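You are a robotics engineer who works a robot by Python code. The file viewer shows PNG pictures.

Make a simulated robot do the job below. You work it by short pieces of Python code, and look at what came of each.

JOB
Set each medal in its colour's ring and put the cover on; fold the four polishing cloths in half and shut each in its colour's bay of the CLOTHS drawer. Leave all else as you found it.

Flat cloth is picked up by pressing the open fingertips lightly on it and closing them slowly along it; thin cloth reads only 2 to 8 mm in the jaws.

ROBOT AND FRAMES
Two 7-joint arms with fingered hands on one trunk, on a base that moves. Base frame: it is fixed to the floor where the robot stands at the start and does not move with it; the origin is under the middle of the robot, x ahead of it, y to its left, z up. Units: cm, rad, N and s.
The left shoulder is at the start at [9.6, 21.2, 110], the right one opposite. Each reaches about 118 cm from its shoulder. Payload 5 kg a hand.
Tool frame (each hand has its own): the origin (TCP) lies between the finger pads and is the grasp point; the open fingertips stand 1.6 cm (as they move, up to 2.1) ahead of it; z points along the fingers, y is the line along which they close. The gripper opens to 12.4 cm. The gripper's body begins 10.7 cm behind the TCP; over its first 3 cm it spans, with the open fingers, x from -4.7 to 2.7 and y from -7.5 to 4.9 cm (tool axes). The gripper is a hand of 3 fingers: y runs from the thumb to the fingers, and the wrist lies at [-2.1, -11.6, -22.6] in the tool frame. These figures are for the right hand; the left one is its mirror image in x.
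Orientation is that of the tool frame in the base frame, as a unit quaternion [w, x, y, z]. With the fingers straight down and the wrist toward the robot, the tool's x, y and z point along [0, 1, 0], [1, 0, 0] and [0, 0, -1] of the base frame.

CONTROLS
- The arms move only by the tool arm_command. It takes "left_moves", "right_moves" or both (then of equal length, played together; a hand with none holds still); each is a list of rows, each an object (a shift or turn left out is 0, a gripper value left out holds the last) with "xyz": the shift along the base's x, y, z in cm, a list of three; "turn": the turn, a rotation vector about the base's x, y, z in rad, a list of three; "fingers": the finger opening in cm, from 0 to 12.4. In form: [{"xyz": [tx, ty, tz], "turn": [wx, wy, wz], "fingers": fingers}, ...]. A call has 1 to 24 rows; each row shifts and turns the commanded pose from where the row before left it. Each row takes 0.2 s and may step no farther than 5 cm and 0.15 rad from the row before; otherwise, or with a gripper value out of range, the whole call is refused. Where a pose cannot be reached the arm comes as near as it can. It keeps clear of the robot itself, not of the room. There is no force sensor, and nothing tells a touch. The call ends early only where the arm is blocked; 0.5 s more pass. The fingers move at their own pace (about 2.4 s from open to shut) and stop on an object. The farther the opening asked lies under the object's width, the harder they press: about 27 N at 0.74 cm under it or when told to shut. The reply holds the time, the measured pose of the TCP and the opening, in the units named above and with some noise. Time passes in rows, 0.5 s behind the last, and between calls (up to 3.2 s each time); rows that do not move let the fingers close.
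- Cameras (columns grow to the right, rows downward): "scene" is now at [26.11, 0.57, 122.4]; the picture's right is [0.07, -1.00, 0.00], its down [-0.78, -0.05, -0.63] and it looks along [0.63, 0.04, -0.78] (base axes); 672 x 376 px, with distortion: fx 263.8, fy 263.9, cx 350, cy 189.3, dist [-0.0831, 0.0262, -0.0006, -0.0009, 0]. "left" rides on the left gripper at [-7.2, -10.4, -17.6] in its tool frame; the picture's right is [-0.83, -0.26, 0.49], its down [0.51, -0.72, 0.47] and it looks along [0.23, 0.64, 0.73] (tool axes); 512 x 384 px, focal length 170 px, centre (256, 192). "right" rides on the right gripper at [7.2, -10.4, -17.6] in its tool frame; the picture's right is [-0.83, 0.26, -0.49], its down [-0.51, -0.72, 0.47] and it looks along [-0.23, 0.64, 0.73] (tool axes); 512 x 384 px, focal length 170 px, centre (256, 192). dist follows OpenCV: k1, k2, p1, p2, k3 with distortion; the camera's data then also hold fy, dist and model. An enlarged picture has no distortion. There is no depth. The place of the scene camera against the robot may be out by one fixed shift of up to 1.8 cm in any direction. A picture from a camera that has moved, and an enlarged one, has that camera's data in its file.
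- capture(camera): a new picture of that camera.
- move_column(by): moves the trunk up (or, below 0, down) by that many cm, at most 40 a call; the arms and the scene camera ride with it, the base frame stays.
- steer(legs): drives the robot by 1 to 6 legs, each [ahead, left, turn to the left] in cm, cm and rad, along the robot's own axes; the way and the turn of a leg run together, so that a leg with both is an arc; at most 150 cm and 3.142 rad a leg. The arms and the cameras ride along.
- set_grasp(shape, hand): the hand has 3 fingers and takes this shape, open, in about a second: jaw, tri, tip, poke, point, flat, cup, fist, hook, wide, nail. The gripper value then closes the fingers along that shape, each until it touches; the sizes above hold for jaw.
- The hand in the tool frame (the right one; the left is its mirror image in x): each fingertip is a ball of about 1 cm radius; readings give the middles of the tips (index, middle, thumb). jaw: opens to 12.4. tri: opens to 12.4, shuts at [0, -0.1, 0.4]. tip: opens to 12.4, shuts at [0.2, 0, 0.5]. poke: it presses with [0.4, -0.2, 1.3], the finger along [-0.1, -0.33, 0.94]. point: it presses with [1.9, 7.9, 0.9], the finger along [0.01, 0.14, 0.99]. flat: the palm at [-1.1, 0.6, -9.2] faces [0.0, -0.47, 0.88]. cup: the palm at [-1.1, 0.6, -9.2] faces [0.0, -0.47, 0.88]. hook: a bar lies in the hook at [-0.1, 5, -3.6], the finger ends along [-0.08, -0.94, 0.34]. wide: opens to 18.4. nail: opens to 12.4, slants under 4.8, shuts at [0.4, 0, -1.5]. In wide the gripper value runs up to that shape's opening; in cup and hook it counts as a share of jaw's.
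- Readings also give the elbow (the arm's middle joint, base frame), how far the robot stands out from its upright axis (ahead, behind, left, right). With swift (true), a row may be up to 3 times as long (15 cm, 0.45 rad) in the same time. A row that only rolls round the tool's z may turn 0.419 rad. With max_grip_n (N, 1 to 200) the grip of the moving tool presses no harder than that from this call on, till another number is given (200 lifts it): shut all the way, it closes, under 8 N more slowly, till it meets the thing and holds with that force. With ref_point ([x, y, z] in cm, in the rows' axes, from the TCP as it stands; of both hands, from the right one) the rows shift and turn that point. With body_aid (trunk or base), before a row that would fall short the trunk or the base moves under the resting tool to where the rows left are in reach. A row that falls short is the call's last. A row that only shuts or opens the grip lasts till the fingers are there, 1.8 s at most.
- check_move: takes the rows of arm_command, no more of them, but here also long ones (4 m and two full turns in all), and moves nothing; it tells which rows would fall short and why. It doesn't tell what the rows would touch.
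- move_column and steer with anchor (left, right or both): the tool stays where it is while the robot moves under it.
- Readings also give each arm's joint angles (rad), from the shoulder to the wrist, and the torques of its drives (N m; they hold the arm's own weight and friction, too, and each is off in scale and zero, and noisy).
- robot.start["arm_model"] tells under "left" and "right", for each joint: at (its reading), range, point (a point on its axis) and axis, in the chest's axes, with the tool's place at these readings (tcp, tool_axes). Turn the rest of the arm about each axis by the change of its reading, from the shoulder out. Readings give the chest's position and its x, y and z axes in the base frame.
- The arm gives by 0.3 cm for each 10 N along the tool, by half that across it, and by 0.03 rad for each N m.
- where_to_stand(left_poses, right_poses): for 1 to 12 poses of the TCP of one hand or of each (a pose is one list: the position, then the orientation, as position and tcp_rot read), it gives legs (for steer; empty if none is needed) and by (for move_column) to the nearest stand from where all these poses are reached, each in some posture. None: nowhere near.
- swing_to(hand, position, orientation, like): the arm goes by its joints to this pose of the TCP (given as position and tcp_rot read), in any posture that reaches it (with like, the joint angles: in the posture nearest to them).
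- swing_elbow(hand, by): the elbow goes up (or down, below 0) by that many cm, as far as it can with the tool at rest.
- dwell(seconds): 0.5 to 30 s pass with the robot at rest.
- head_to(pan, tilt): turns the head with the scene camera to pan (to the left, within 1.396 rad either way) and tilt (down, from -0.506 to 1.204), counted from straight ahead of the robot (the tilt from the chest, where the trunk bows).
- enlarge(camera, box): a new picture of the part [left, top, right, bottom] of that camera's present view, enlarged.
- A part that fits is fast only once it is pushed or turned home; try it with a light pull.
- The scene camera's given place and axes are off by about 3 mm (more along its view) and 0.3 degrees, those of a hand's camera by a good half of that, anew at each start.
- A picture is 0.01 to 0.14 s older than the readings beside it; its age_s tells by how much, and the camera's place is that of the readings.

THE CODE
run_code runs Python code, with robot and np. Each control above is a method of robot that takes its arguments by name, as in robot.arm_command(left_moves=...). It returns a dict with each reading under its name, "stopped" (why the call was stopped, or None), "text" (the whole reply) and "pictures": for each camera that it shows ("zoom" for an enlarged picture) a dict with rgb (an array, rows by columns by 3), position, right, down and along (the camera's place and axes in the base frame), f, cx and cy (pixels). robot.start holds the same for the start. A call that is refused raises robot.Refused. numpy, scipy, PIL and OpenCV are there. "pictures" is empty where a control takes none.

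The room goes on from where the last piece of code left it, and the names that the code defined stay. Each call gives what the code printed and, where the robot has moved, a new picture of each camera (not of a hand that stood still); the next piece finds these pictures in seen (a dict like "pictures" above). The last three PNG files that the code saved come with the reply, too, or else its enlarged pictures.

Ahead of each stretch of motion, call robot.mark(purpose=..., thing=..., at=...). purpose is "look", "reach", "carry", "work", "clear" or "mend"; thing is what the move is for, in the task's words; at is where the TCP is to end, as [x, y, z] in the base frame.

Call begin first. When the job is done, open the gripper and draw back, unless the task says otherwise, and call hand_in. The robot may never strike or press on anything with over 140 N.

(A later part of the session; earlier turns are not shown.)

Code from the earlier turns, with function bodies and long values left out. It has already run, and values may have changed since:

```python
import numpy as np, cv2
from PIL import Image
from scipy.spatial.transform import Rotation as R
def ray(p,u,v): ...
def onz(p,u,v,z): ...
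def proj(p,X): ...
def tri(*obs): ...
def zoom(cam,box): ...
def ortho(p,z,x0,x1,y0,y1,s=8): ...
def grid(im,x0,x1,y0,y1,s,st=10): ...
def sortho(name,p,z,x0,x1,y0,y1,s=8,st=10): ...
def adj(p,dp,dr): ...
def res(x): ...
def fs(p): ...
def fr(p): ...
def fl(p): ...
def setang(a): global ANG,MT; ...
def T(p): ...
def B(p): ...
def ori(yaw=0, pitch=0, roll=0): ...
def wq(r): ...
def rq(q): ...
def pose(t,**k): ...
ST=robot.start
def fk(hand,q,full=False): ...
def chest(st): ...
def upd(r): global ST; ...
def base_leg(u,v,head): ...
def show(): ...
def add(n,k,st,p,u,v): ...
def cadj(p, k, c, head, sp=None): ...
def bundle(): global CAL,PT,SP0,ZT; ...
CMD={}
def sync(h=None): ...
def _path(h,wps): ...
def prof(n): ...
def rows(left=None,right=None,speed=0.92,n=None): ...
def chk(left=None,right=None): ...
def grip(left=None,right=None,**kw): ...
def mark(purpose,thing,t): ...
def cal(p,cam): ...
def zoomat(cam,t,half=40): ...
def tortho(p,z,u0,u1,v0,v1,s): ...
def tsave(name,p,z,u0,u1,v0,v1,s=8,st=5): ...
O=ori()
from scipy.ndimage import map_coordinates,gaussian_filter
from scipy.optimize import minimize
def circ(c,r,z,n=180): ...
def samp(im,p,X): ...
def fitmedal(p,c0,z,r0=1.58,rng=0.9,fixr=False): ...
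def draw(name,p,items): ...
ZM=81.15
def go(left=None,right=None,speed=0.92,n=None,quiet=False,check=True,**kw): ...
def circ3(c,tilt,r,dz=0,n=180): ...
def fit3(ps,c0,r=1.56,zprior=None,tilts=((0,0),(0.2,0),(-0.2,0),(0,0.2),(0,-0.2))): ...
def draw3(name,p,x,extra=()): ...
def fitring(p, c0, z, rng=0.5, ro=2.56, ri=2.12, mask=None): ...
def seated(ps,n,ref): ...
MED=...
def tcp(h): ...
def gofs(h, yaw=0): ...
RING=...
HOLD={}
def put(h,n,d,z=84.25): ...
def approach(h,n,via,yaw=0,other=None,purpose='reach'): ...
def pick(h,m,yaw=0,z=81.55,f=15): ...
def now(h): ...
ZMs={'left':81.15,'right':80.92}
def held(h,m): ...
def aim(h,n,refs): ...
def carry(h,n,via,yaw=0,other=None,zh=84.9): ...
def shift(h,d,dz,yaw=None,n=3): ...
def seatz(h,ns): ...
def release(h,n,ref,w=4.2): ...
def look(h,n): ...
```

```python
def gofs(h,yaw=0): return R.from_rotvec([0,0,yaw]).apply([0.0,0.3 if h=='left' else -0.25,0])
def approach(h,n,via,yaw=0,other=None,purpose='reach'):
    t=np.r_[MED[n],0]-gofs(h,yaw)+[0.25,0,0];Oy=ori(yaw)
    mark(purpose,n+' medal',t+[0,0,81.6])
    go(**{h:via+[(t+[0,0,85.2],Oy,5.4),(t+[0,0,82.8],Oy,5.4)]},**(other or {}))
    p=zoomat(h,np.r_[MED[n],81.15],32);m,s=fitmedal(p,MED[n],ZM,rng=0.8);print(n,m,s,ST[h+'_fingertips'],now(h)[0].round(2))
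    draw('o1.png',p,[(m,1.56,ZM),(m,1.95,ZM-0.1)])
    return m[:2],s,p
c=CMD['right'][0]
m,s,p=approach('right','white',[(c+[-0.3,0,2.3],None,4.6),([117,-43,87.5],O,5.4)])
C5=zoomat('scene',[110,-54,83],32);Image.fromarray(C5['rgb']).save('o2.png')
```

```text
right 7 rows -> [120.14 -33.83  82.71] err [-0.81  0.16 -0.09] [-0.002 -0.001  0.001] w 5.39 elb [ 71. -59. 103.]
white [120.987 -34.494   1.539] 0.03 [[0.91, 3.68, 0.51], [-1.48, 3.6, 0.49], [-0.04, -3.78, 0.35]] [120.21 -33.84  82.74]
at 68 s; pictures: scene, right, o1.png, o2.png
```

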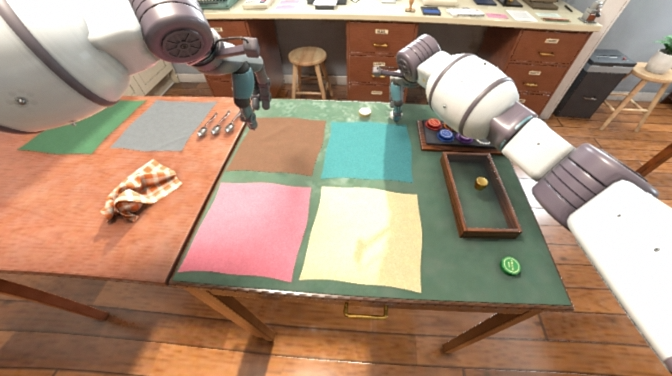

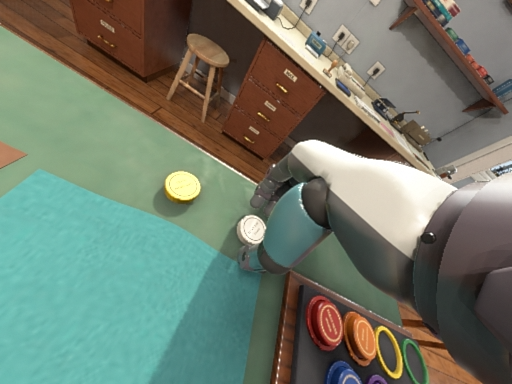

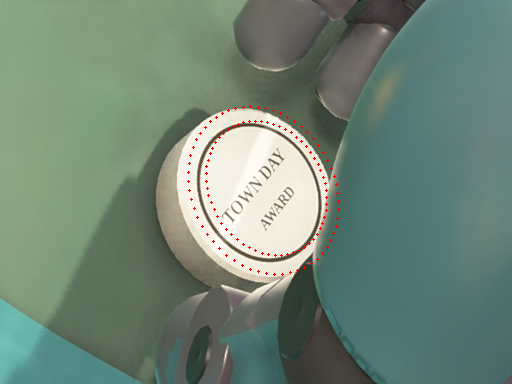

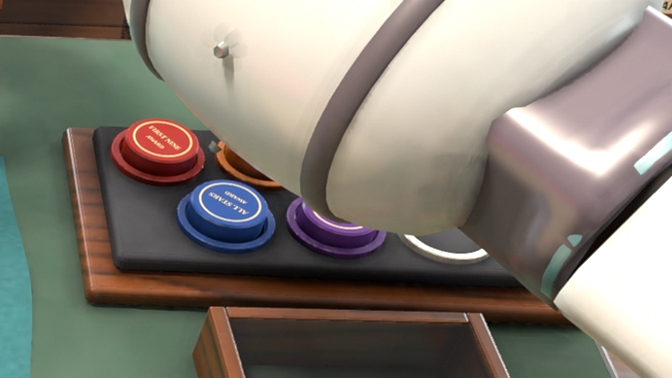

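```python
DARK=[False]
def gray(p):
    g=p['rgb'].astype(float);g=gaussian_filter(g.min(2)*0.5+g.mean(2)*0.5 if not DARK[0] else 255-g[:,:,:2].mean(2),1.0);return g
def fitmedal(p,c0,z,r0=1.56,rng=0.9,fixr=False):
    g=gray(p)
    def sc(x):
        r=r0 if fixr else x[2]
        a=samp(g,p,circ(x,r,z));b=np.maximum(samp(g,p,circ(x,r+0.15,z)),samp(g,p,circ(x,r-0.15,z)))
        return -np.mean(np.tanh((a-b)/60))
    best=min(([c0[0]+i,c0[1]+j,r0] for i in np.arange(-rng,rng+.01,.06) for j in np.arange(-rng,rng+.01,.06)),key=sc)
    s=minimize(sc,best,method='Nelder-Mead',options={'initial_simplex':np.vstack([best,best+np.eye(3)*0.04])})
    return s.x.round(3),round(float(-s.fun),2)
def topz(p,c,z):
    f,s=fitmedal(p,c,z);cz=p['position'][2];z2=cz-(cz-z)*1.56/f[2];f,s=fitmedal(p,f,z2,rng=0.4,fixr=True);return f[:2],round(z2,2),s
DARK[0]=True
m,zm,s=topz(p,MED['white'],81.15);print(m,zm,s);ZMs['right']=zm
def pick(h,m,yaw=0,z=81.55,f=16):
    t=np.r_[m,z]-gofs(h,yaw);d=t-now(h)[0]
    go(**{h:[(CMD[h][0]+d*[1,1,0.4],None,5.1),(CMD[h][0]+d,None,4.8)]},n=3)
    grip(**{h:0},max_grip_n=f)
    if ST[h+'_grip_width']>3.75: go(**{h:[(CMD[h][0]+[0,0,0.13],)]},n=1)
    held(h,m)
pick('right',m,z=zm+0.42)
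```

```text
[120.821 -34.364] 81.11 0.95
right 3 rows -> [121.08 -34.11  81.58] err [-0.48  0.15 -0.01] [-0.002 -0.004  0.001] w 4.73 elb [ 71. -58. 103.]
right w 3.83 [[0.92, 2.55, 0.45], [-1.49, 2.63, 0.51], [0.0, -3.25, 0.42]] [121.05 -34.11  81.59]
right 1 rows -> [121.07 -34.04  81.8 ] err [-0.49  0.22  0.08] [-0.003 -0.007  0.001] w 2.66 elb [ 71. -58. 103.]
held at [-0.42 -0.3  -0.44] 0.45 [121.11 -34.03  81.55] [[0.91, 1.87, 0.57], [-1.6, 1.76, 0.62], [0.04, -3.49, 0.44]]
at 70 s; pictures: scene, right, o2.png
```

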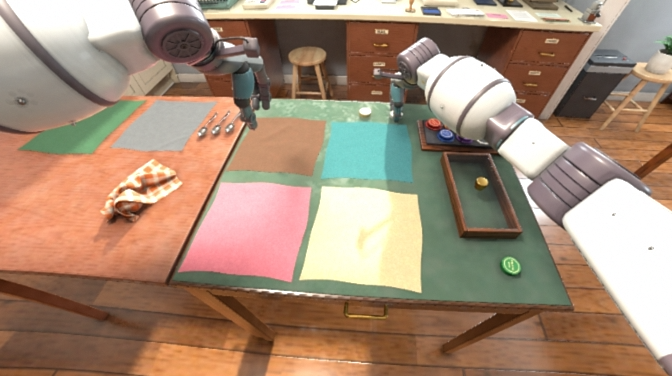

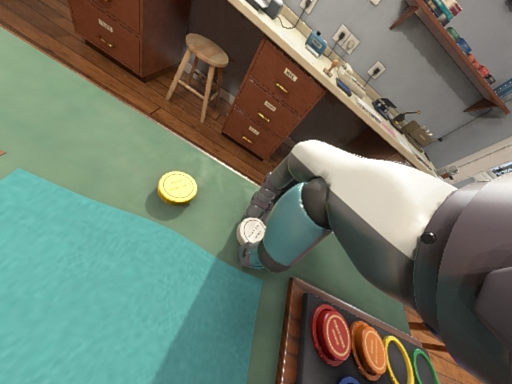

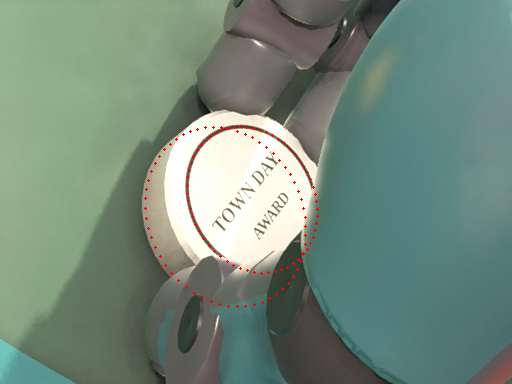

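```python
def carry(h,n,via,yaw=0,other=None,zh=84.85,bias=(0.45,0,0)):
    Oy=ori(yaw);o=T(Oy.apply(HOLD[h]));t=np.r_[RING[n]-o[:2],0];mark('carry',n+' medal',t+[0,0,84.2]);t=t+bias
    c=CMD[h][0];d=np.array(via[0][0])-c;d[2]=0;d/=np.linalg.norm(d)
    go(**{h:[(c+[0,0,1.5],),(c+d*0.8+[0,0,3.5],)]},n=3);print(ST[h+'_fingertips'])
    if ST[h+'_grip_width']<2.2: print('LOST');return False
    go(**{h:via+[(t+[0,0,zh+1.8],Oy),(t+[0,0,zh],Oy)]},**(other or {}));return True
if carry('right','white',[([118,-40,88],O),([111,-55,88.2],O)],bias=(0.5,-0.1,0)):
    DARK[0]=False;seatz('right',['blue','purple','orange']);DARK[0]=True
    d,zc=aim('right','white',['white','yellow','green'])
    C5=zoomat('scene',[109,-58,83],32);Image.fromarray(C5['rgb']).save('o2.png')
```

```text
right 3 rows -> [120.82 -34.8   85.05] err [-0.32  0.14 -0.17] [-0.002 -0.004  0.001] w 2.51 elb [ 71. -60. 104.]
[[0.89, 1.88, 0.55], [-1.72, 1.78, 0.5], [-0.06, -3.24, 0.39]]
right 9 rows -> [108.17 -59.59  84.73] err [-0.75  0.17 -0.12] [-0.002 -0.004  0.001] w 2.51 elb [ 57. -80. 104.]
blue [108.303 -48.366   1.563] 0.94
purple [108.084 -54.224   1.559] 0.94
orange [113.755 -51.354   1.562] 0.87
seated z [83.49 83.44 83.47]
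 ring white (array([108.04, -59.96]), 0.4)
 ring yellow (array([108.06, -60.03]), 0.7)
 ring green (array([108.33, -60.52]), 0.07)
tcp [108.22 -59.57  84.59] cmd [108.92 -59.76  84.85] medal [107.91  -59.918] 0.39 expected [107.8  -59.87  84.15] ring [108.06 -60.02] shift [ 0.15 -0.1 ] [[0.89, 1.88, 0.55], [-1.58, 1.67, 0.46], [-0.06, -3.24, 0.39]]
at 74 s; pictures: scene, right, o1.png, o2.png
```

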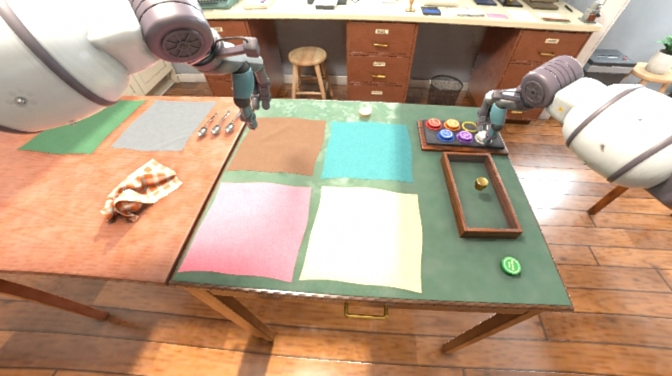

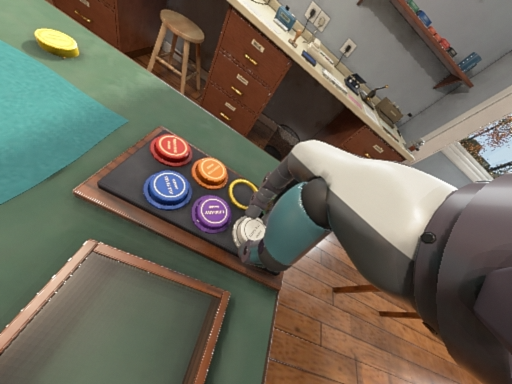

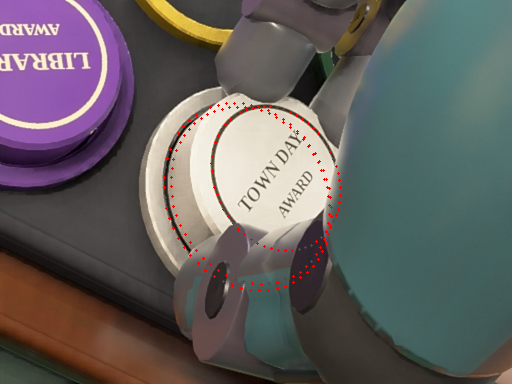

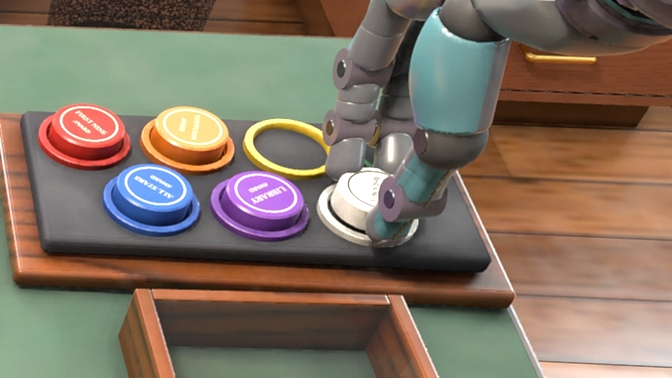

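```python
shift('right',[0.28,-0.17],-0.35)
d,zc=aim('right','white',['white','yellow']);print(ST['right_joint torques'])
C5=zoomat('scene',[108,-60,83],32);Image.fromarray(C5['rgb'][119:259,246:426]).resize((720,560),Image.BICUBIC).save('o3.png')
```

```text
right 3 rows -> [108.84 -59.89  84.52] err [-0.36  0.04  0.02] [-0.002 -0.004  0.001] w 2.55 elb [ 57. -80. 104.]
 ring white (array([108.1 , -60.02]), 0.43)
 ring yellow (array([108.1 , -60.05]), 0.7)
tcp [108.73 -59.76  84.49] cmd [109.2  -59.93  84.5 ] medal [108.421 -60.117] 0.39 expected [108.31 -60.07  84.04] ring [108.1  -60.04] shift [-0.32  0.07] [[0.9, 1.66, 0.48], [-1.58, 1.67, 0.46], [-0.06, -3.24, 0.39]]
[40.26, 11.61, 17.2, 4.49, -0.24, -1.32, 0.04]
at 75 s; pictures: scene, right, o1.png, o3.png
```

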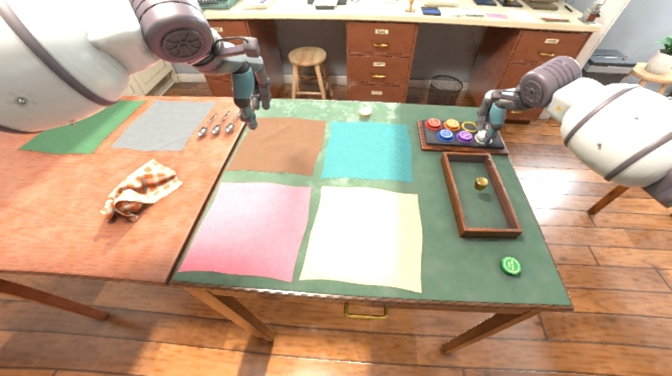

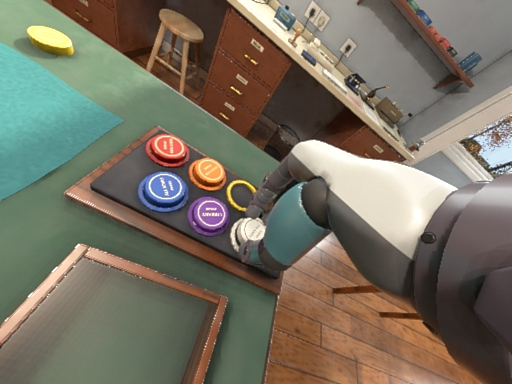

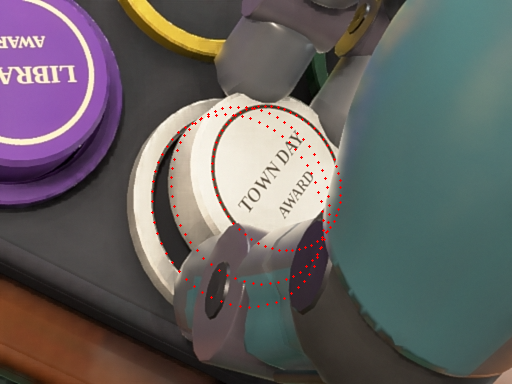

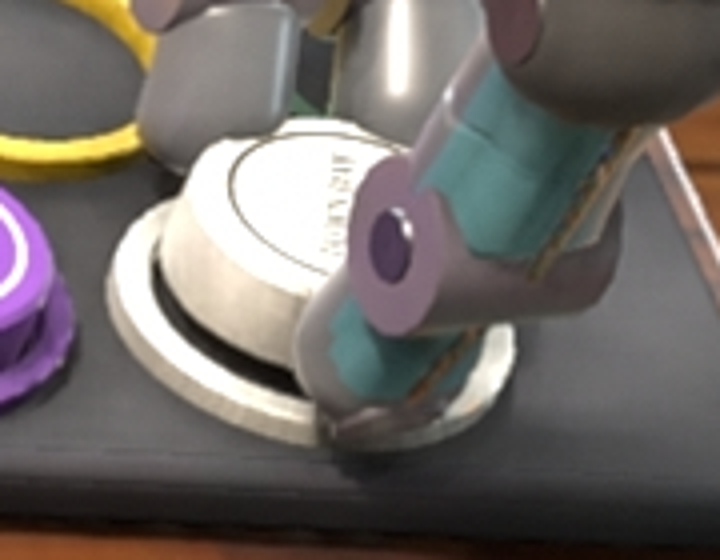

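```python
shift('right',[-0.24,0.02],-0.35)
d,zc=aim('right','white',['white','yellow']);print(ST['right_joint torques'])
C5=zoomat('scene',[108,-60,83],32);Image.fromarray(C5['rgb'][119:259,246:426]).resize((720,560),Image.BICUBIC).save('o3.png')
```

```text
right 3 rows -> [108.61 -59.82  84.39] err [-0.35  0.09  0.24] [-0.002 -0.008 -0.002] w 2.58 elb [ 57. -80. 104.]
 ring white (array([108.07, -59.96]), 0.43)
 ring yellow (array([108.07, -60.04]), 0.7)
tcp [108.71 -59.73  84.33] cmd [108.96 -59.91  84.15] medal [108.423 -60.109] 0.4 expected [108.29 -60.03  83.88] ring [108.07 -60.02] shift [-0.35  0.08] [[0.97, 1.84, 0.49], [-1.54, 1.71, 0.46], [-0.06, -3.24, 0.39]]
[37.24, 11.31, 15.1, 4.48, -0.07, -0.55, -0.04]
at 76 s; pictures: scene, o1.png, o3.png
```

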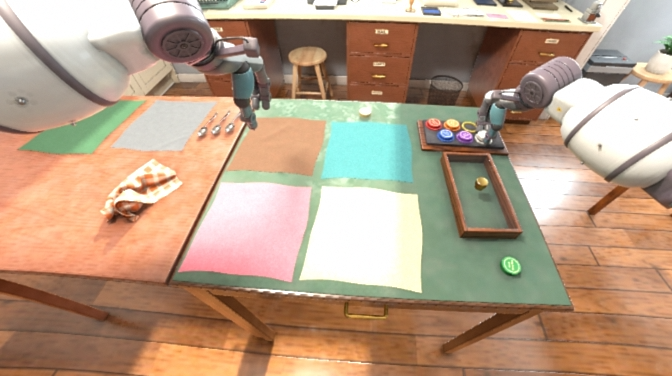

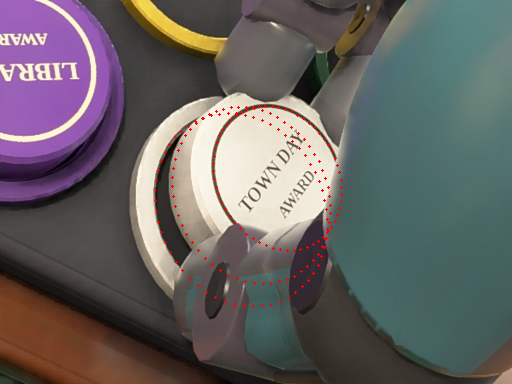

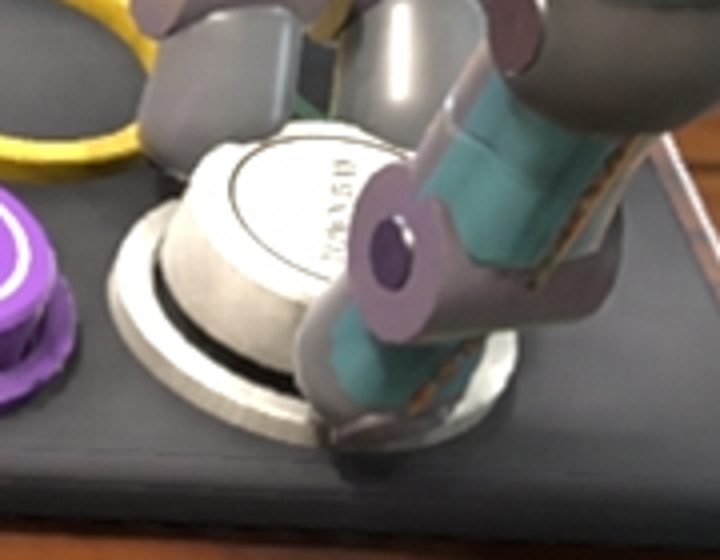

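```python
c=CMD['right'][0]
go(right=[(c+[-0.1,0.03,0.3],)],n=2)
d,zc=aim('right','white',['white','yellow']);print(ST['right_joint torques'])
```

```text
right 2 rows -> [108.38 -59.92  84.44] err [-0.47 -0.03 -0.01] [-0.002 -0.004  0.001] w 2.51 elb [ 57. -80. 104.]
 ring white (array([108.06, -59.93]), 0.43)
 ring yellow (array([107.99, -59.96]), 0.7)
tcp [108.55 -59.69  84.26] cmd [108.86 -59.88  84.45] medal [108.236 -60.025] 0.39 expected [108.13 -59.99  83.82] ring [108.   -59.95] shift [-0.23  0.07] [[0.97, 1.84, 0.49], [-1.58, 1.8, 0.48], [-0.06, -3.24, 0.39]]
[42.39, 11.68, 18.36, 4.86, -0.41, -1.28, 0.08]
at 77 s; pictures: scene, o1.png
```

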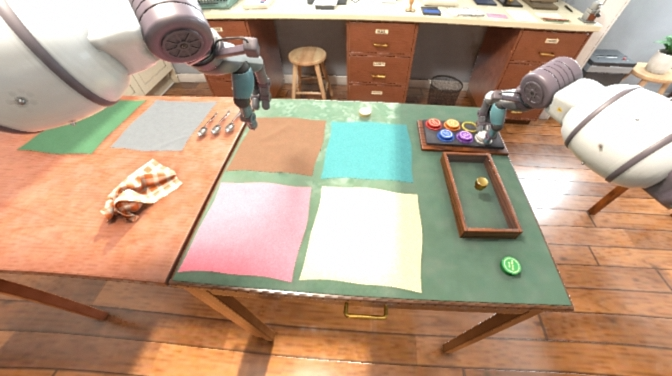

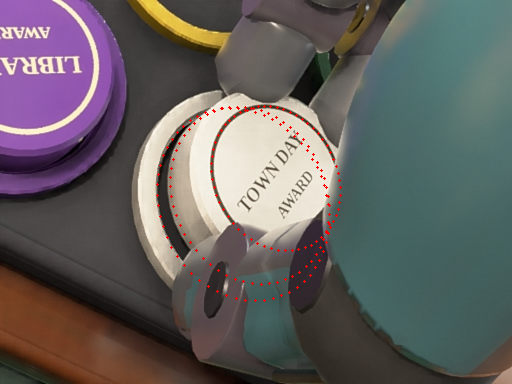

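```python
c=CMD['right'][0]
go(right=[(c+[-0.1,0.02,0],),(c+[-0.1,0.02,-0.15],)],n=2)
def fit3(ps,c0,r=1.56,tilts=((0,0),(0.15,0),(-0.15,0),(0,0.15),(0,-0.15))):
    gs=[gray(p) for p in ps]
    def sc(x):
        s=0
        for g,p in zip(gs,ps):
            a=samp(g,p,circ3(x[:3],x[3:],r));b=np.maximum(samp(g,p,circ3(x[:3],x[3:],r+0.15)),samp(g,p,circ3(x[:3],x[3:],r-0.15)))
            s-=np.mean(np.tanh(np.maximum(a-b,0)/70))
        return s
    res=[]
    for t in tilts:
      for dz in(0,0.3):
        cands=[np.array([c0[0]+i,c0[1]+j,c0[2]+dz,*t]) for i in np.arange(-.6,.61,.075) for j in np.arange(-.6,.61,.075)]
        b=min(cands,key=sc)
        s=minimize(sc,b,method='Nelder-Mead',options={'initial_simplex':np.vstack([b,b+np.diag([.06,.06,.1,.06,.06])]),'maxiter':400});res.append((s.fun,s.x))
    res.sort(key=lambda a:a[0]);return res[0][1].round(3).tolist(),round(-float(res[0][0]),3)
release('right','white','yellow')
```

```text
right 2 rows -> [108.3  -59.69  84.34] err [-0.45  0.17  0.04] [-0.002 -0.004  0.001] w 2.5 elb [ 57. -80. 104.]
right w 4.45 [[0.81, 3.23, 0.52], [-1.6, 3.37, 0.55], [0.03, -3.32, 0.43]] [108.33 -59.79  84.32]
([108.027, -60.05, 83.56, 0.005, -0.002], 0.625)
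at 79 s; pictures: scene, right, o2.png, o3.png
```

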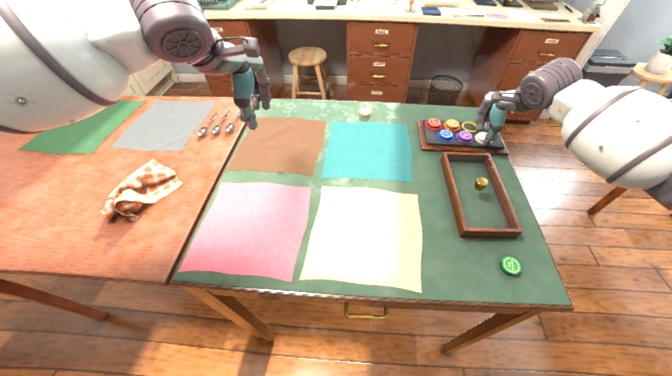

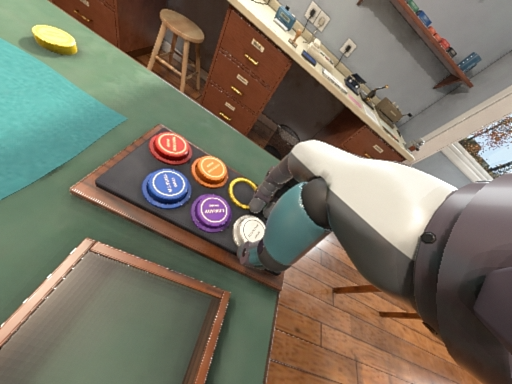

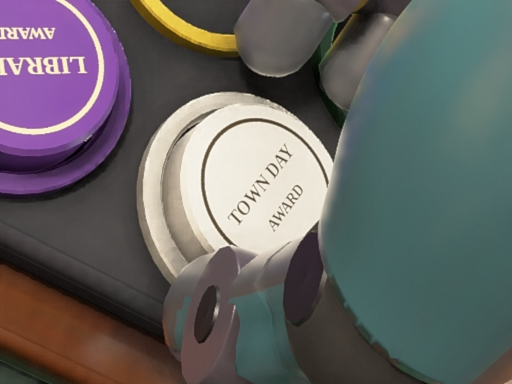

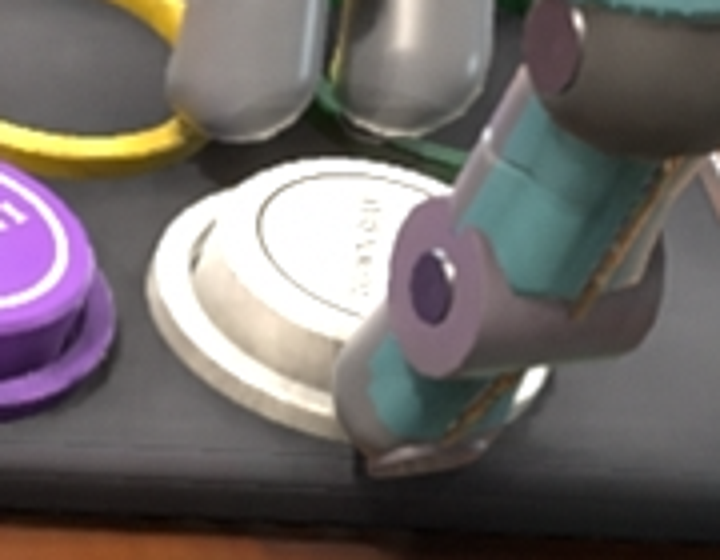

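```python
c=CMD['right'][0];MED['yellow']=[121.4,-23.8]
def approach(h,n,via,yaw=0,other=None,purpose='reach',bias=(0.5,-0.1,0)):
    t=np.r_[MED[n],0]-gofs(h,yaw);Oy=ori(yaw)
    mark(purpose,n+' medal',t+[0,0,81.6]);t=t+bias
    go(**{h:via+[(t+[0,0,85.2],Oy,5.4),(t+[0,0,82.8],Oy,5.4)]},**(other or {}))
    p=zoomat(h,np.r_[MED[n],81.15],32);m,zm,s=topz(p,MED[n],81.1);print(n,m,zm,s,now(h)[0].round(2));ZMs[h]=zm
    draw('o1.png',p,[(m,1.56,zm),(m,1.95,zm-0.1)])
    return m,zm,s
m,zm,s=approach('right','yellow',[(c+[0,0,2.5],None,4.6),([111,-53,88.5],O,5.2),([120,-30,87.5],O,5.4)])
if s>0.6 and abs(zm-81.1)<0.25: pick('right',m,z=zm+0.42)
```

```text
right 12 rows -> [121.39 -23.47  82.54] err [-0.51  0.18 -0.26] [-0.002 -0.001  0.001] w 5.27 elb [ 73. -51. 106.]
yellow [121.243 -23.855] 80.95 0.74 [121.22 -23.43  82.46]
right 3 rows -> [121.46 -23.72  81.55] err [-0.46  0.11 -0.16] [-0.002 -0.001  0.001] w 4.8 elb [ 74. -51. 106.]
right w 2.57 [[0.92, 2.13, 0.48], [-1.64, 1.84, 0.46], [0.04, -3.03, 0.39]] [121.43 -23.71  81.57]
held at [ 0.02 -0.21 -0.63] 0.42 [121.46 -23.62  81.58] [[0.92, 2.13, 0.48], [-1.64, 1.84, 0.46], [0.04, -3.03, 0.39]]
at 84 s; pictures: scene, right, o1.png, o2.png
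```

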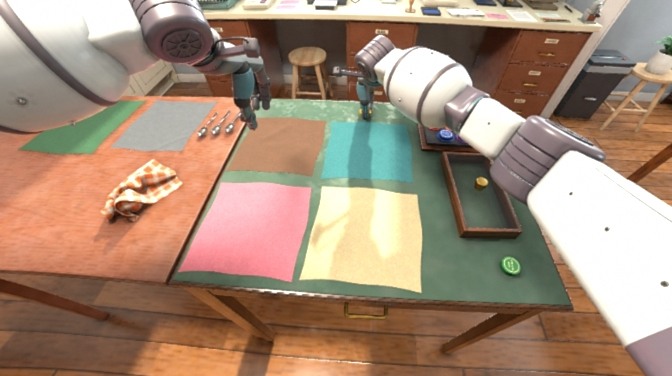

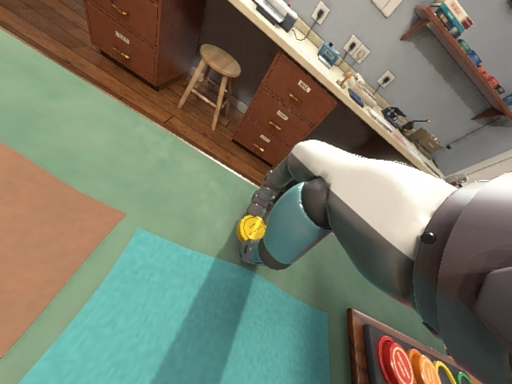

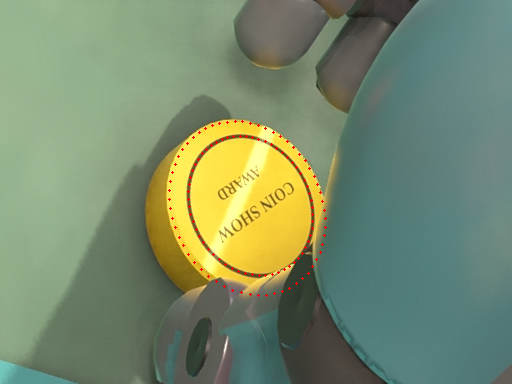

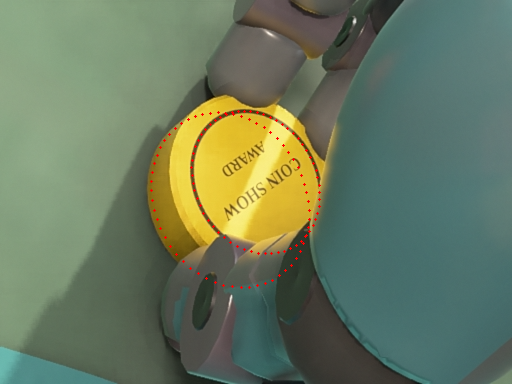

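```python
if carry('right','yellow',[([120.5,-30,87.5],O),([115.5,-51,88],ori(0.05))],yaw=0.05,bias=(0.55,-0.15,0),zh=85.0):
    DARK[0]=False;seatz('right',['blue','purple','orange','red']);DARK[0]=True
    d,zc=aim('right','yellow',['yellow','white','orange','purple'])
    C5=zoomat('scene',[113,-57,83],32);Image.fromarray(C5['rgb']).save('o2.png')
```

```text
right 3 rows -> [121.5  -24.47  85.04] err [-0.25  0.14 -0.17] [-0.002 -0.004  0.001] w 2.52 elb [ 74. -53. 108.]
[[0.92, 2.13, 0.48], [-1.44, 1.81, 0.49], [0.04, -3.03, 0.39]]
right 10 rows -> [113.55 -56.86  85.12] err [-0.37  0.15  0.12] [-0.002 -0.004 -0.004] w 2.52 elb [ 61. -77. 108.]
blue [108.045 -48.471   1.57 ] 0.92
purple [107.85  -54.364   1.559] 0.95
orange [113.525 -51.474   1.565] 0.9
red [113.416 -45.636   1.568] 0.96
seated z [83.57 83.44 83.51 83.55]
 ring yellow (array([113.27, -57.21]), 0.38)
 ring white (array([113.24, -57.19]), 0.8)
 ring orange (array([113.32, -57.25]), 0.88)
 ring purple (array([113.24, -57.21]), 0.75)
tcp [113.28 -56.97  85.08] cmd [113.92 -57.01  85.  ] medal [113.292 -57.127] 0.43 expected [113.31 -57.17  84.46] ring [113.27 -57.22] shift [-0.02 -0.09] [[0.92, 2.13, 0.48], [-1.44, 1.81, 0.49], [0.04, -3.03, 0.39]]
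at 88 s; pictures: scene, right, o1.png, o2.png
```

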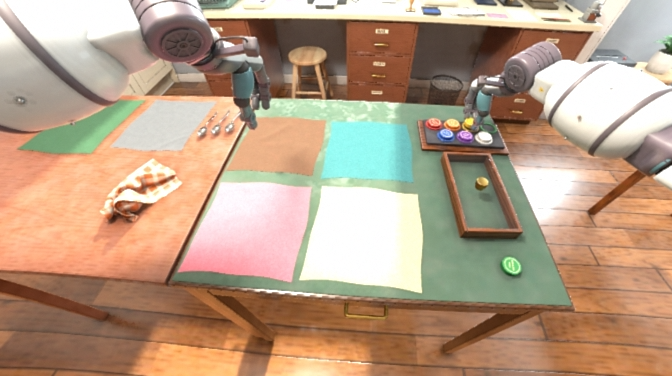

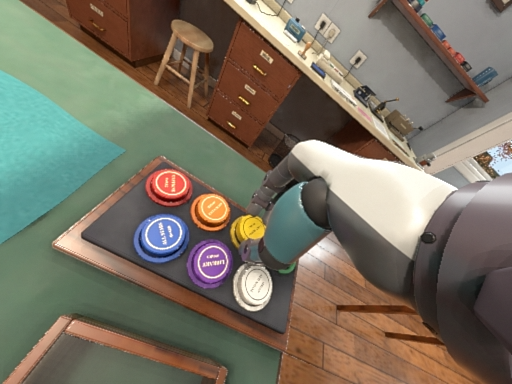

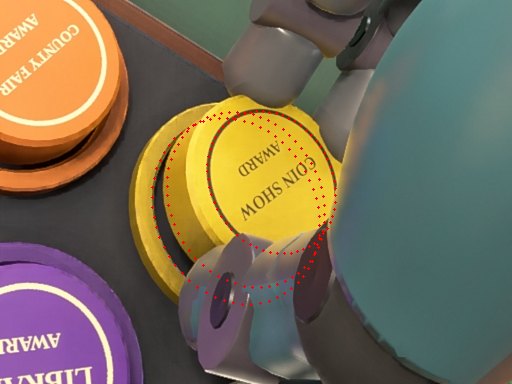

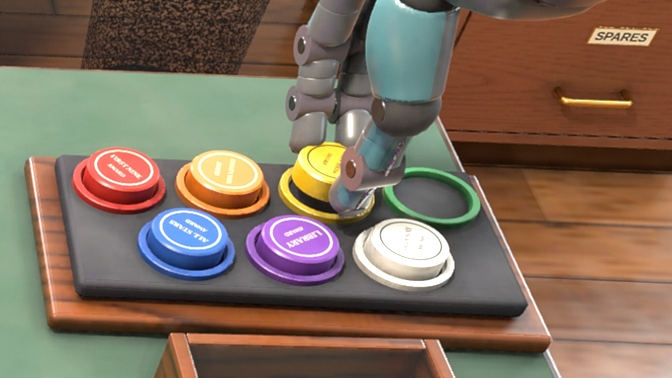

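```python
shift('right',[0.04,-0.11],-0.62)
d,zc=aim('right','yellow',['white','orange','purple']);print(ST['right_joint torques'])
```

```text
right 3 rows -> [113.7  -57.    84.42] err [-0.26  0.11  0.04] [-0.004 -0.005 -0.004] w 2.52 elb [ 62. -77. 107.]
 ring white (array([113.53, -57.04]), 0.78)
 ring orange (array([113.57, -57.12]), 0.87)
 ring purple (array([113.5 , -57.07]), 0.76)
tcp [113.69 -56.97  84.33] cmd [113.96 -57.12  84.38] medal [113.688 -57.131] 0.42 expected [113.71 -57.18  83.7 ] ring [113.54 -57.08] shift [-0.15  0.05] [[0.92, 2.13, 0.48], [-1.44, 1.81, 0.49], [0.04, -3.03, 0.39]]
[46.01, 7.23, 18.03, 3.83, -0.4, -1.46, 0.03]
at 89 s; pictures: scene, right, o1.png
```

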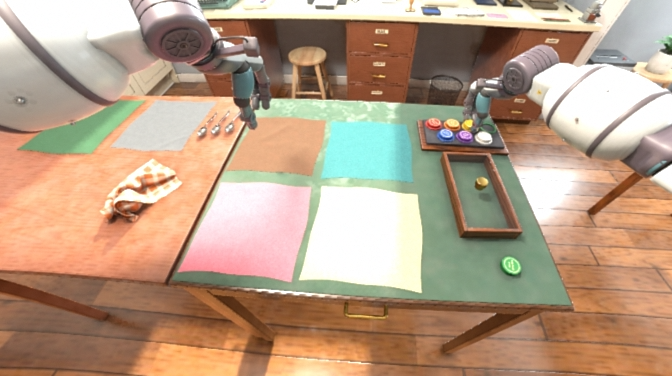

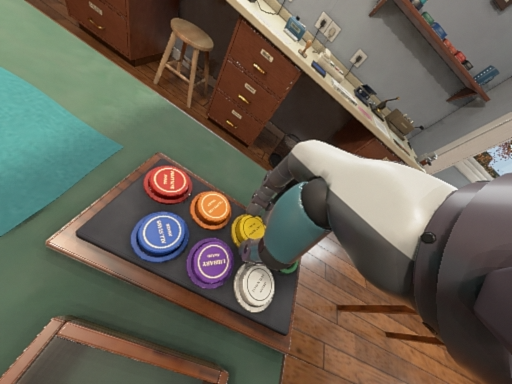

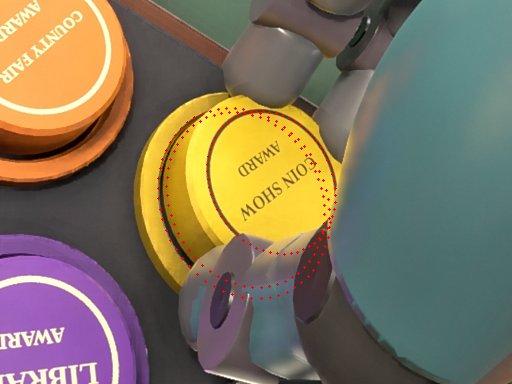

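```python
release('right','yellow','white')
```

```text
right w 4.15 [[0.92, 3.09, 0.5], [-1.53, 3.09, 0.49], [0.04, -3.35, 0.4]] [113.69 -57.    84.43]
([113.549, -57.073, 83.554, 0.012, 0.005], 0.849)
at 91 s; pictures: scene, right, o2.png, o3.png
```

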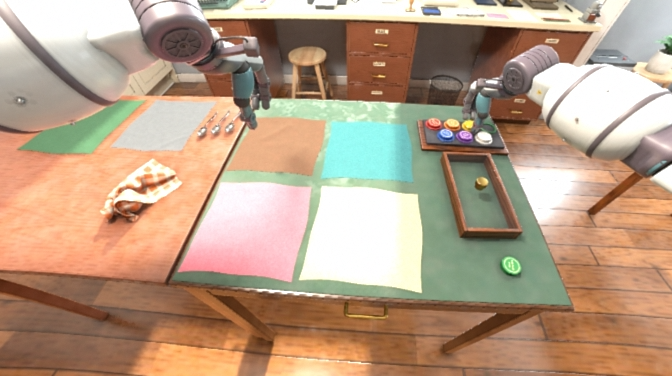

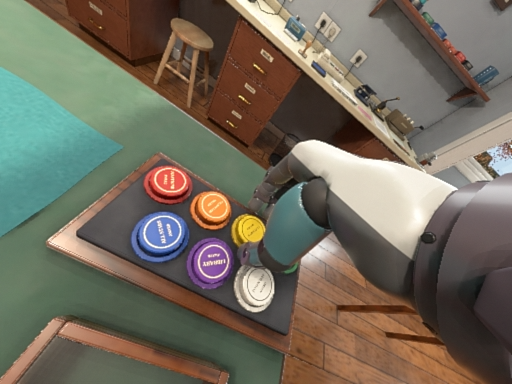

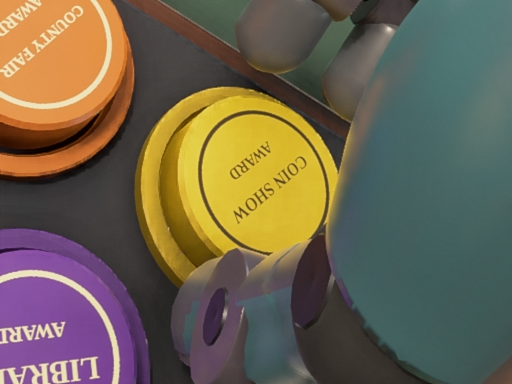

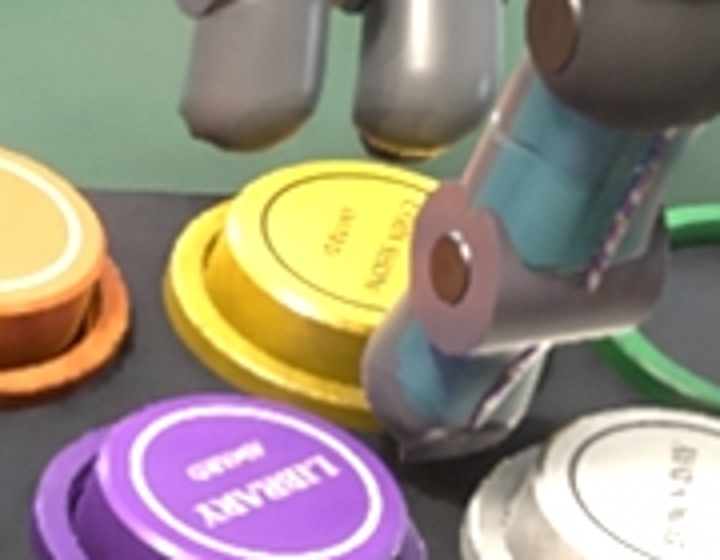

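```python
c=CMD['right'][0];DARK[0]=False;YW=0.68;MED['green']=[68.15,-56.55]
m,zm,s=approach('right','green',[(c+[0,0,2.5],None,4.6),([107,-57,89.5],ori(0.08),5.2),([84,-57,90.5],ori(0.35),5.4),([72,-56.6,88.5],ori(0.62),5.4)],yaw=YW,bias=(0.4,-0.15,0))
if s>0.6 and abs(zm-81.0)<0.3: pick('right',m,yaw=YW,z=zm+0.5)
C5=zoomat('scene',[110,-54,83],32);Image.fromarray(C5['rgb']).save('o3.png')
```

```text
right 14 rows -> [ 68.07 -56.51  82.66] err [-0.32 -0.01 -0.14] [-0.001 -0.004  0.003] w 5.28 elb [ 30. -93. 122.]
green [ 68.249 -56.485] 81.04 0.92 [ 68.08 -56.52  82.6 ]
right 3 rows -> [ 67.96 -56.2   81.55] err [-0.44  0.08 -0.19] [-0.001 -0.004  0.003] w 4.83 elb [ 31. -93. 121.]
right w 4.01 [[0.75, 2.75, 0.56], [-1.62, 2.65, 0.45], [0.05, -3.11, 0.31]] [ 67.96 -56.22  81.57]
right 1 rows -> [ 67.87 -56.21  81.55] err [-0.54  0.07 -0.32] [-0.001 -0.004  0.003] w 3.16 elb [ 31. -93. 121.]
held at [ 0.33 -0.26 -0.46] 0.5 [ 67.88 -56.31  81.5 ] [[0.78, 2.33, 0.53], [-1.56, 2.27, 0.49], [-0.01, -2.82, 0.32]]
at 96 s; pictures: scene, right, o1.png, o2.png, o3.png
```

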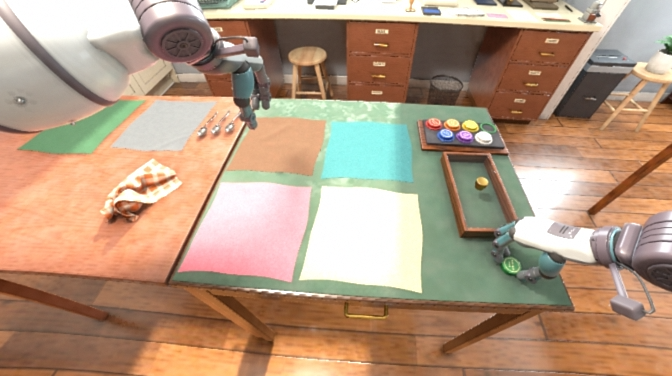

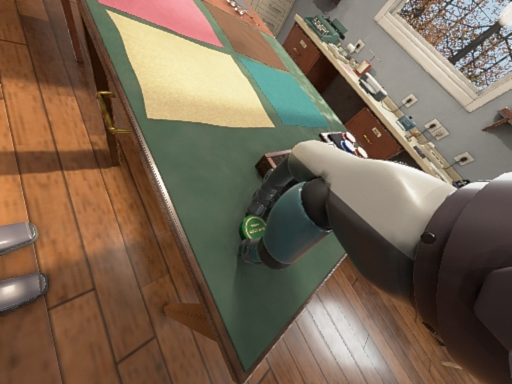

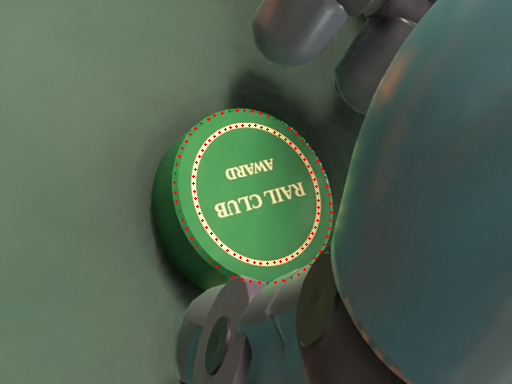

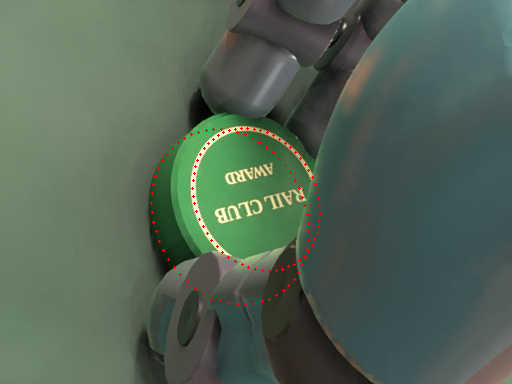

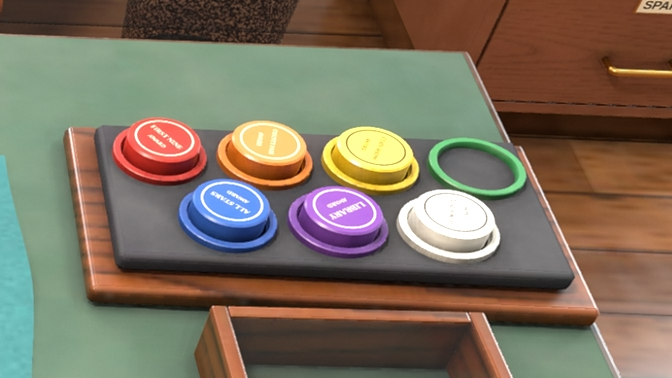

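```python
if carry('right','green',[([71.5,-56.8,88.8],ori(0.62)),([84,-58,90.5],ori(0.45)),([107,-61,89],ori(0.25))],yaw=0.25,bias=(0.5,-0.12,0),zh=85.0):
    seatz('right',['blue','purple','orange'])
    d,zc=aim('right','green',['green','white','yellow','purple'])
    C5=zoomat('scene',[113,-60,83],32);Image.fromarray(C5['rgb']).save('o2.png')
```

```text
right 3 rows -> [ 68.64 -56.46  85.28] err [-0.55 -0.05 -0.09] [-0.001 -0.004  0.003] w 2.88 elb [ 30. -94. 122.]
[[0.96, 2.21, 0.43], [-1.56, 2.27, 0.49], [0.12, -2.66, 0.41]]
right 13 rows -> [113.36 -62.77  84.86] err [-0.35 -0.16 -0.14] [-0.002 -0.004 -0.001] w 2.81 elb [ 60. -80. 109.]
blue [108.173 -48.264   1.552] 0.88
purple [107.95 -54.1    1.55] 0.91
orange [113.585 -51.221   1.557] 0.88
seated z [83.35 83.33 83.41]
 ring green (array([113.37, -62.82]), 0.38)
 ring white (array([113.37, -62.8 ]), 0.92)
 ring yellow (array([113.38, -62.81]), 0.89)
 ring purple (array([113.37, -62.85]), 0.75)
tcp [113.25 -62.63  84.77] cmd [113.71 -62.6   85.  ] medal [113.506 -63.012] 0.48 expected [113.44 -63.01  84.31] ring [113.37 -62.81] shift [-0.13  0.2 ] [[0.96, 2.21, 0.43], [-1.5, 2.27, 0.48], [0.12, -2.66, 0.41]]
at 101 s; pictures: scene, right, o1.png, o2.png
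```

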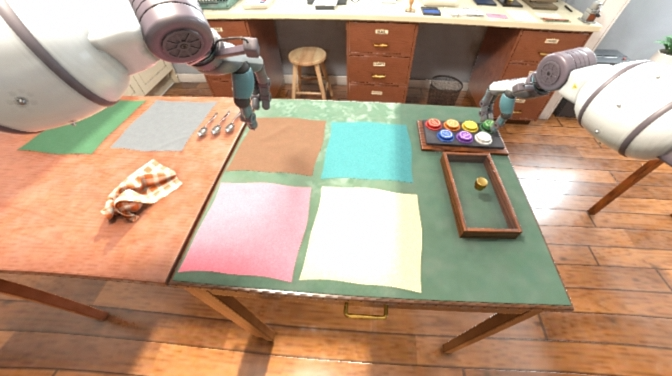

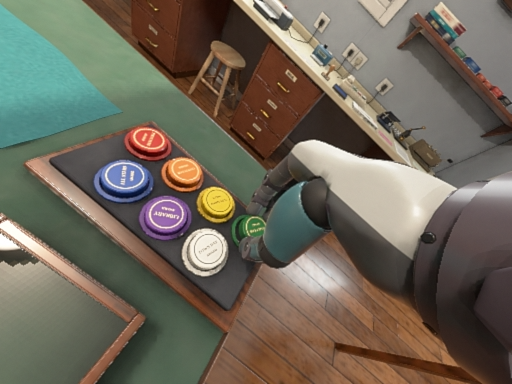

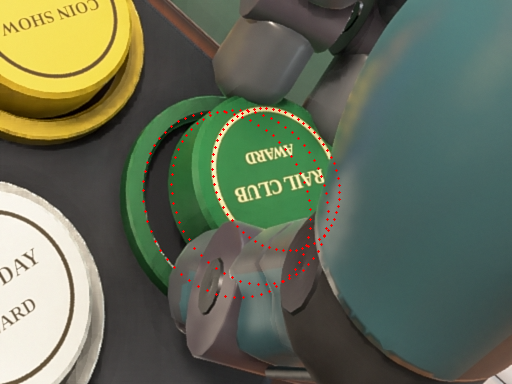

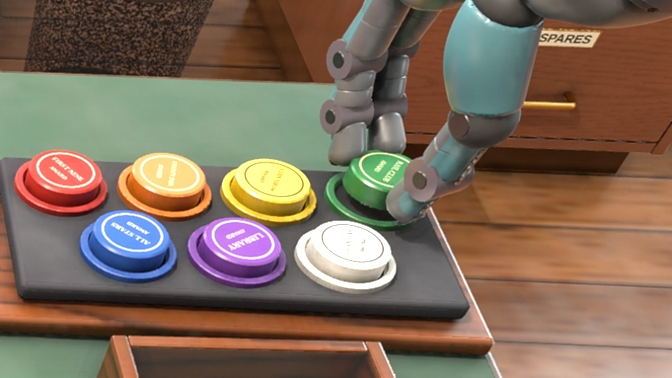

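```python
shift('right',[-0.14,0.18],-0.55)
d,zc=aim('right','green',['white','yellow','purple']);print(ST['right_joint torques'])
```

```text
right 3 rows -> [113.15 -62.41  84.5 ] err [-0.42  0.02  0.05] [-0.003 -0.005 -0.001] w 2.79 elb [ 60. -80. 109.]
 ring white (array([113.47, -62.95]), 0.9)
 ring yellow (array([113.5 , -62.97]), 0.86)
 ring purple (array([113.5, -63. ]), 0.74)
tcp [113.18 -62.45  84.41] cmd [113.57 -62.42  84.45] medal [113.434 -62.835] 0.47 expected [113.37 -62.82  83.95] ring [113.49 -62.97] shift [ 0.05 -0.13] [[0.96, 2.21, 0.43], [-1.5, 2.27, 0.48], [0.03, -2.77, 0.44]]
[45.04, 6.7, 17.84, 3.16, 0.26, -1.57, 0.04]
at 101 s; pictures: scene, right, o1.png
```

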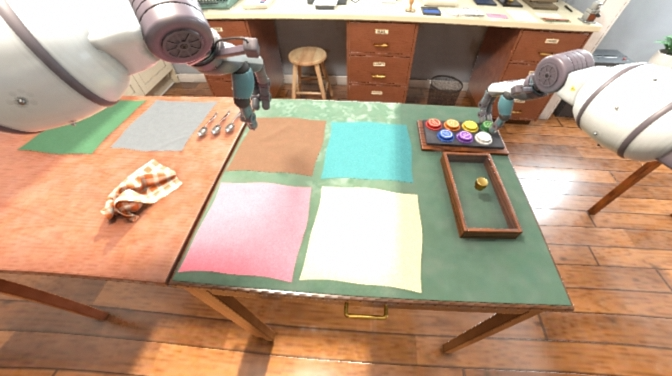

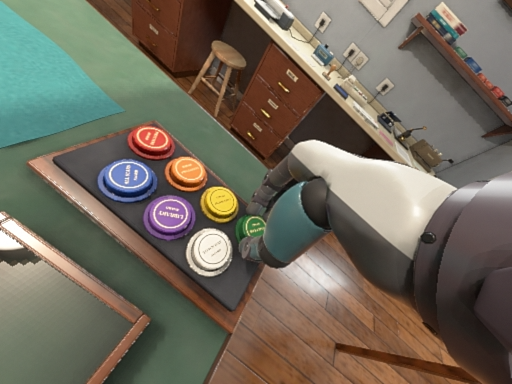

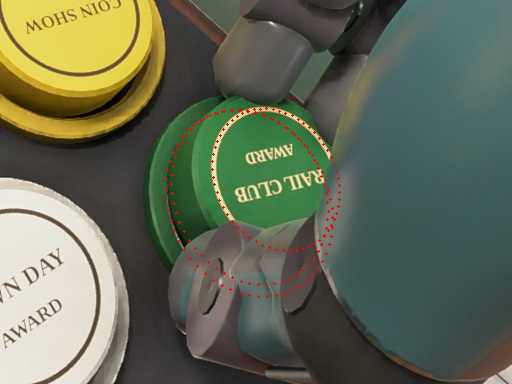

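```python
c=CMD['right'][0]
go(right=[(c+[0.12,-0.12,0],),(c+[0.12,-0.12,-0.15],)],n=2)
d,zc=aim('right','green',['white','yellow'])
if np.linalg.norm(d+[0.05,0])<0.2: release('right','green','white')
```

```text
right 2 rows -> [113.39 -62.38  84.33] err [-0.3   0.16  0.03] [-0.002 -0.004  0.001] w 2.8 elb [ 60. -79. 109.]
 ring white (array([113.44, -62.94]), 0.9)
 ring yellow (array([113.47, -62.94]), 0.86)
tcp [113.24 -62.48  84.29] cmd [113.69 -62.54  84.3 ] medal [113.468 -62.9  ] 0.46 expected [113.43 -62.86  83.83] ring [113.45 -62.94] shift [-0.01 -0.04] [[0.94, 2.09, 0.46], [-1.43, 2.26, 0.44], [-0.07, -2.76, 0.39]]
right w 4.34 [[0.83, 2.99, 0.44], [-1.51, 3.25, 0.48], [0.03, -3.31, 0.42]] [113.34 -62.57  84.11]
([113.194, -62.778, 83.806, -0.002, 0.012], 0.884)
at 103 s; pictures: scene, right, o1.png, o2.png, o3.png
```

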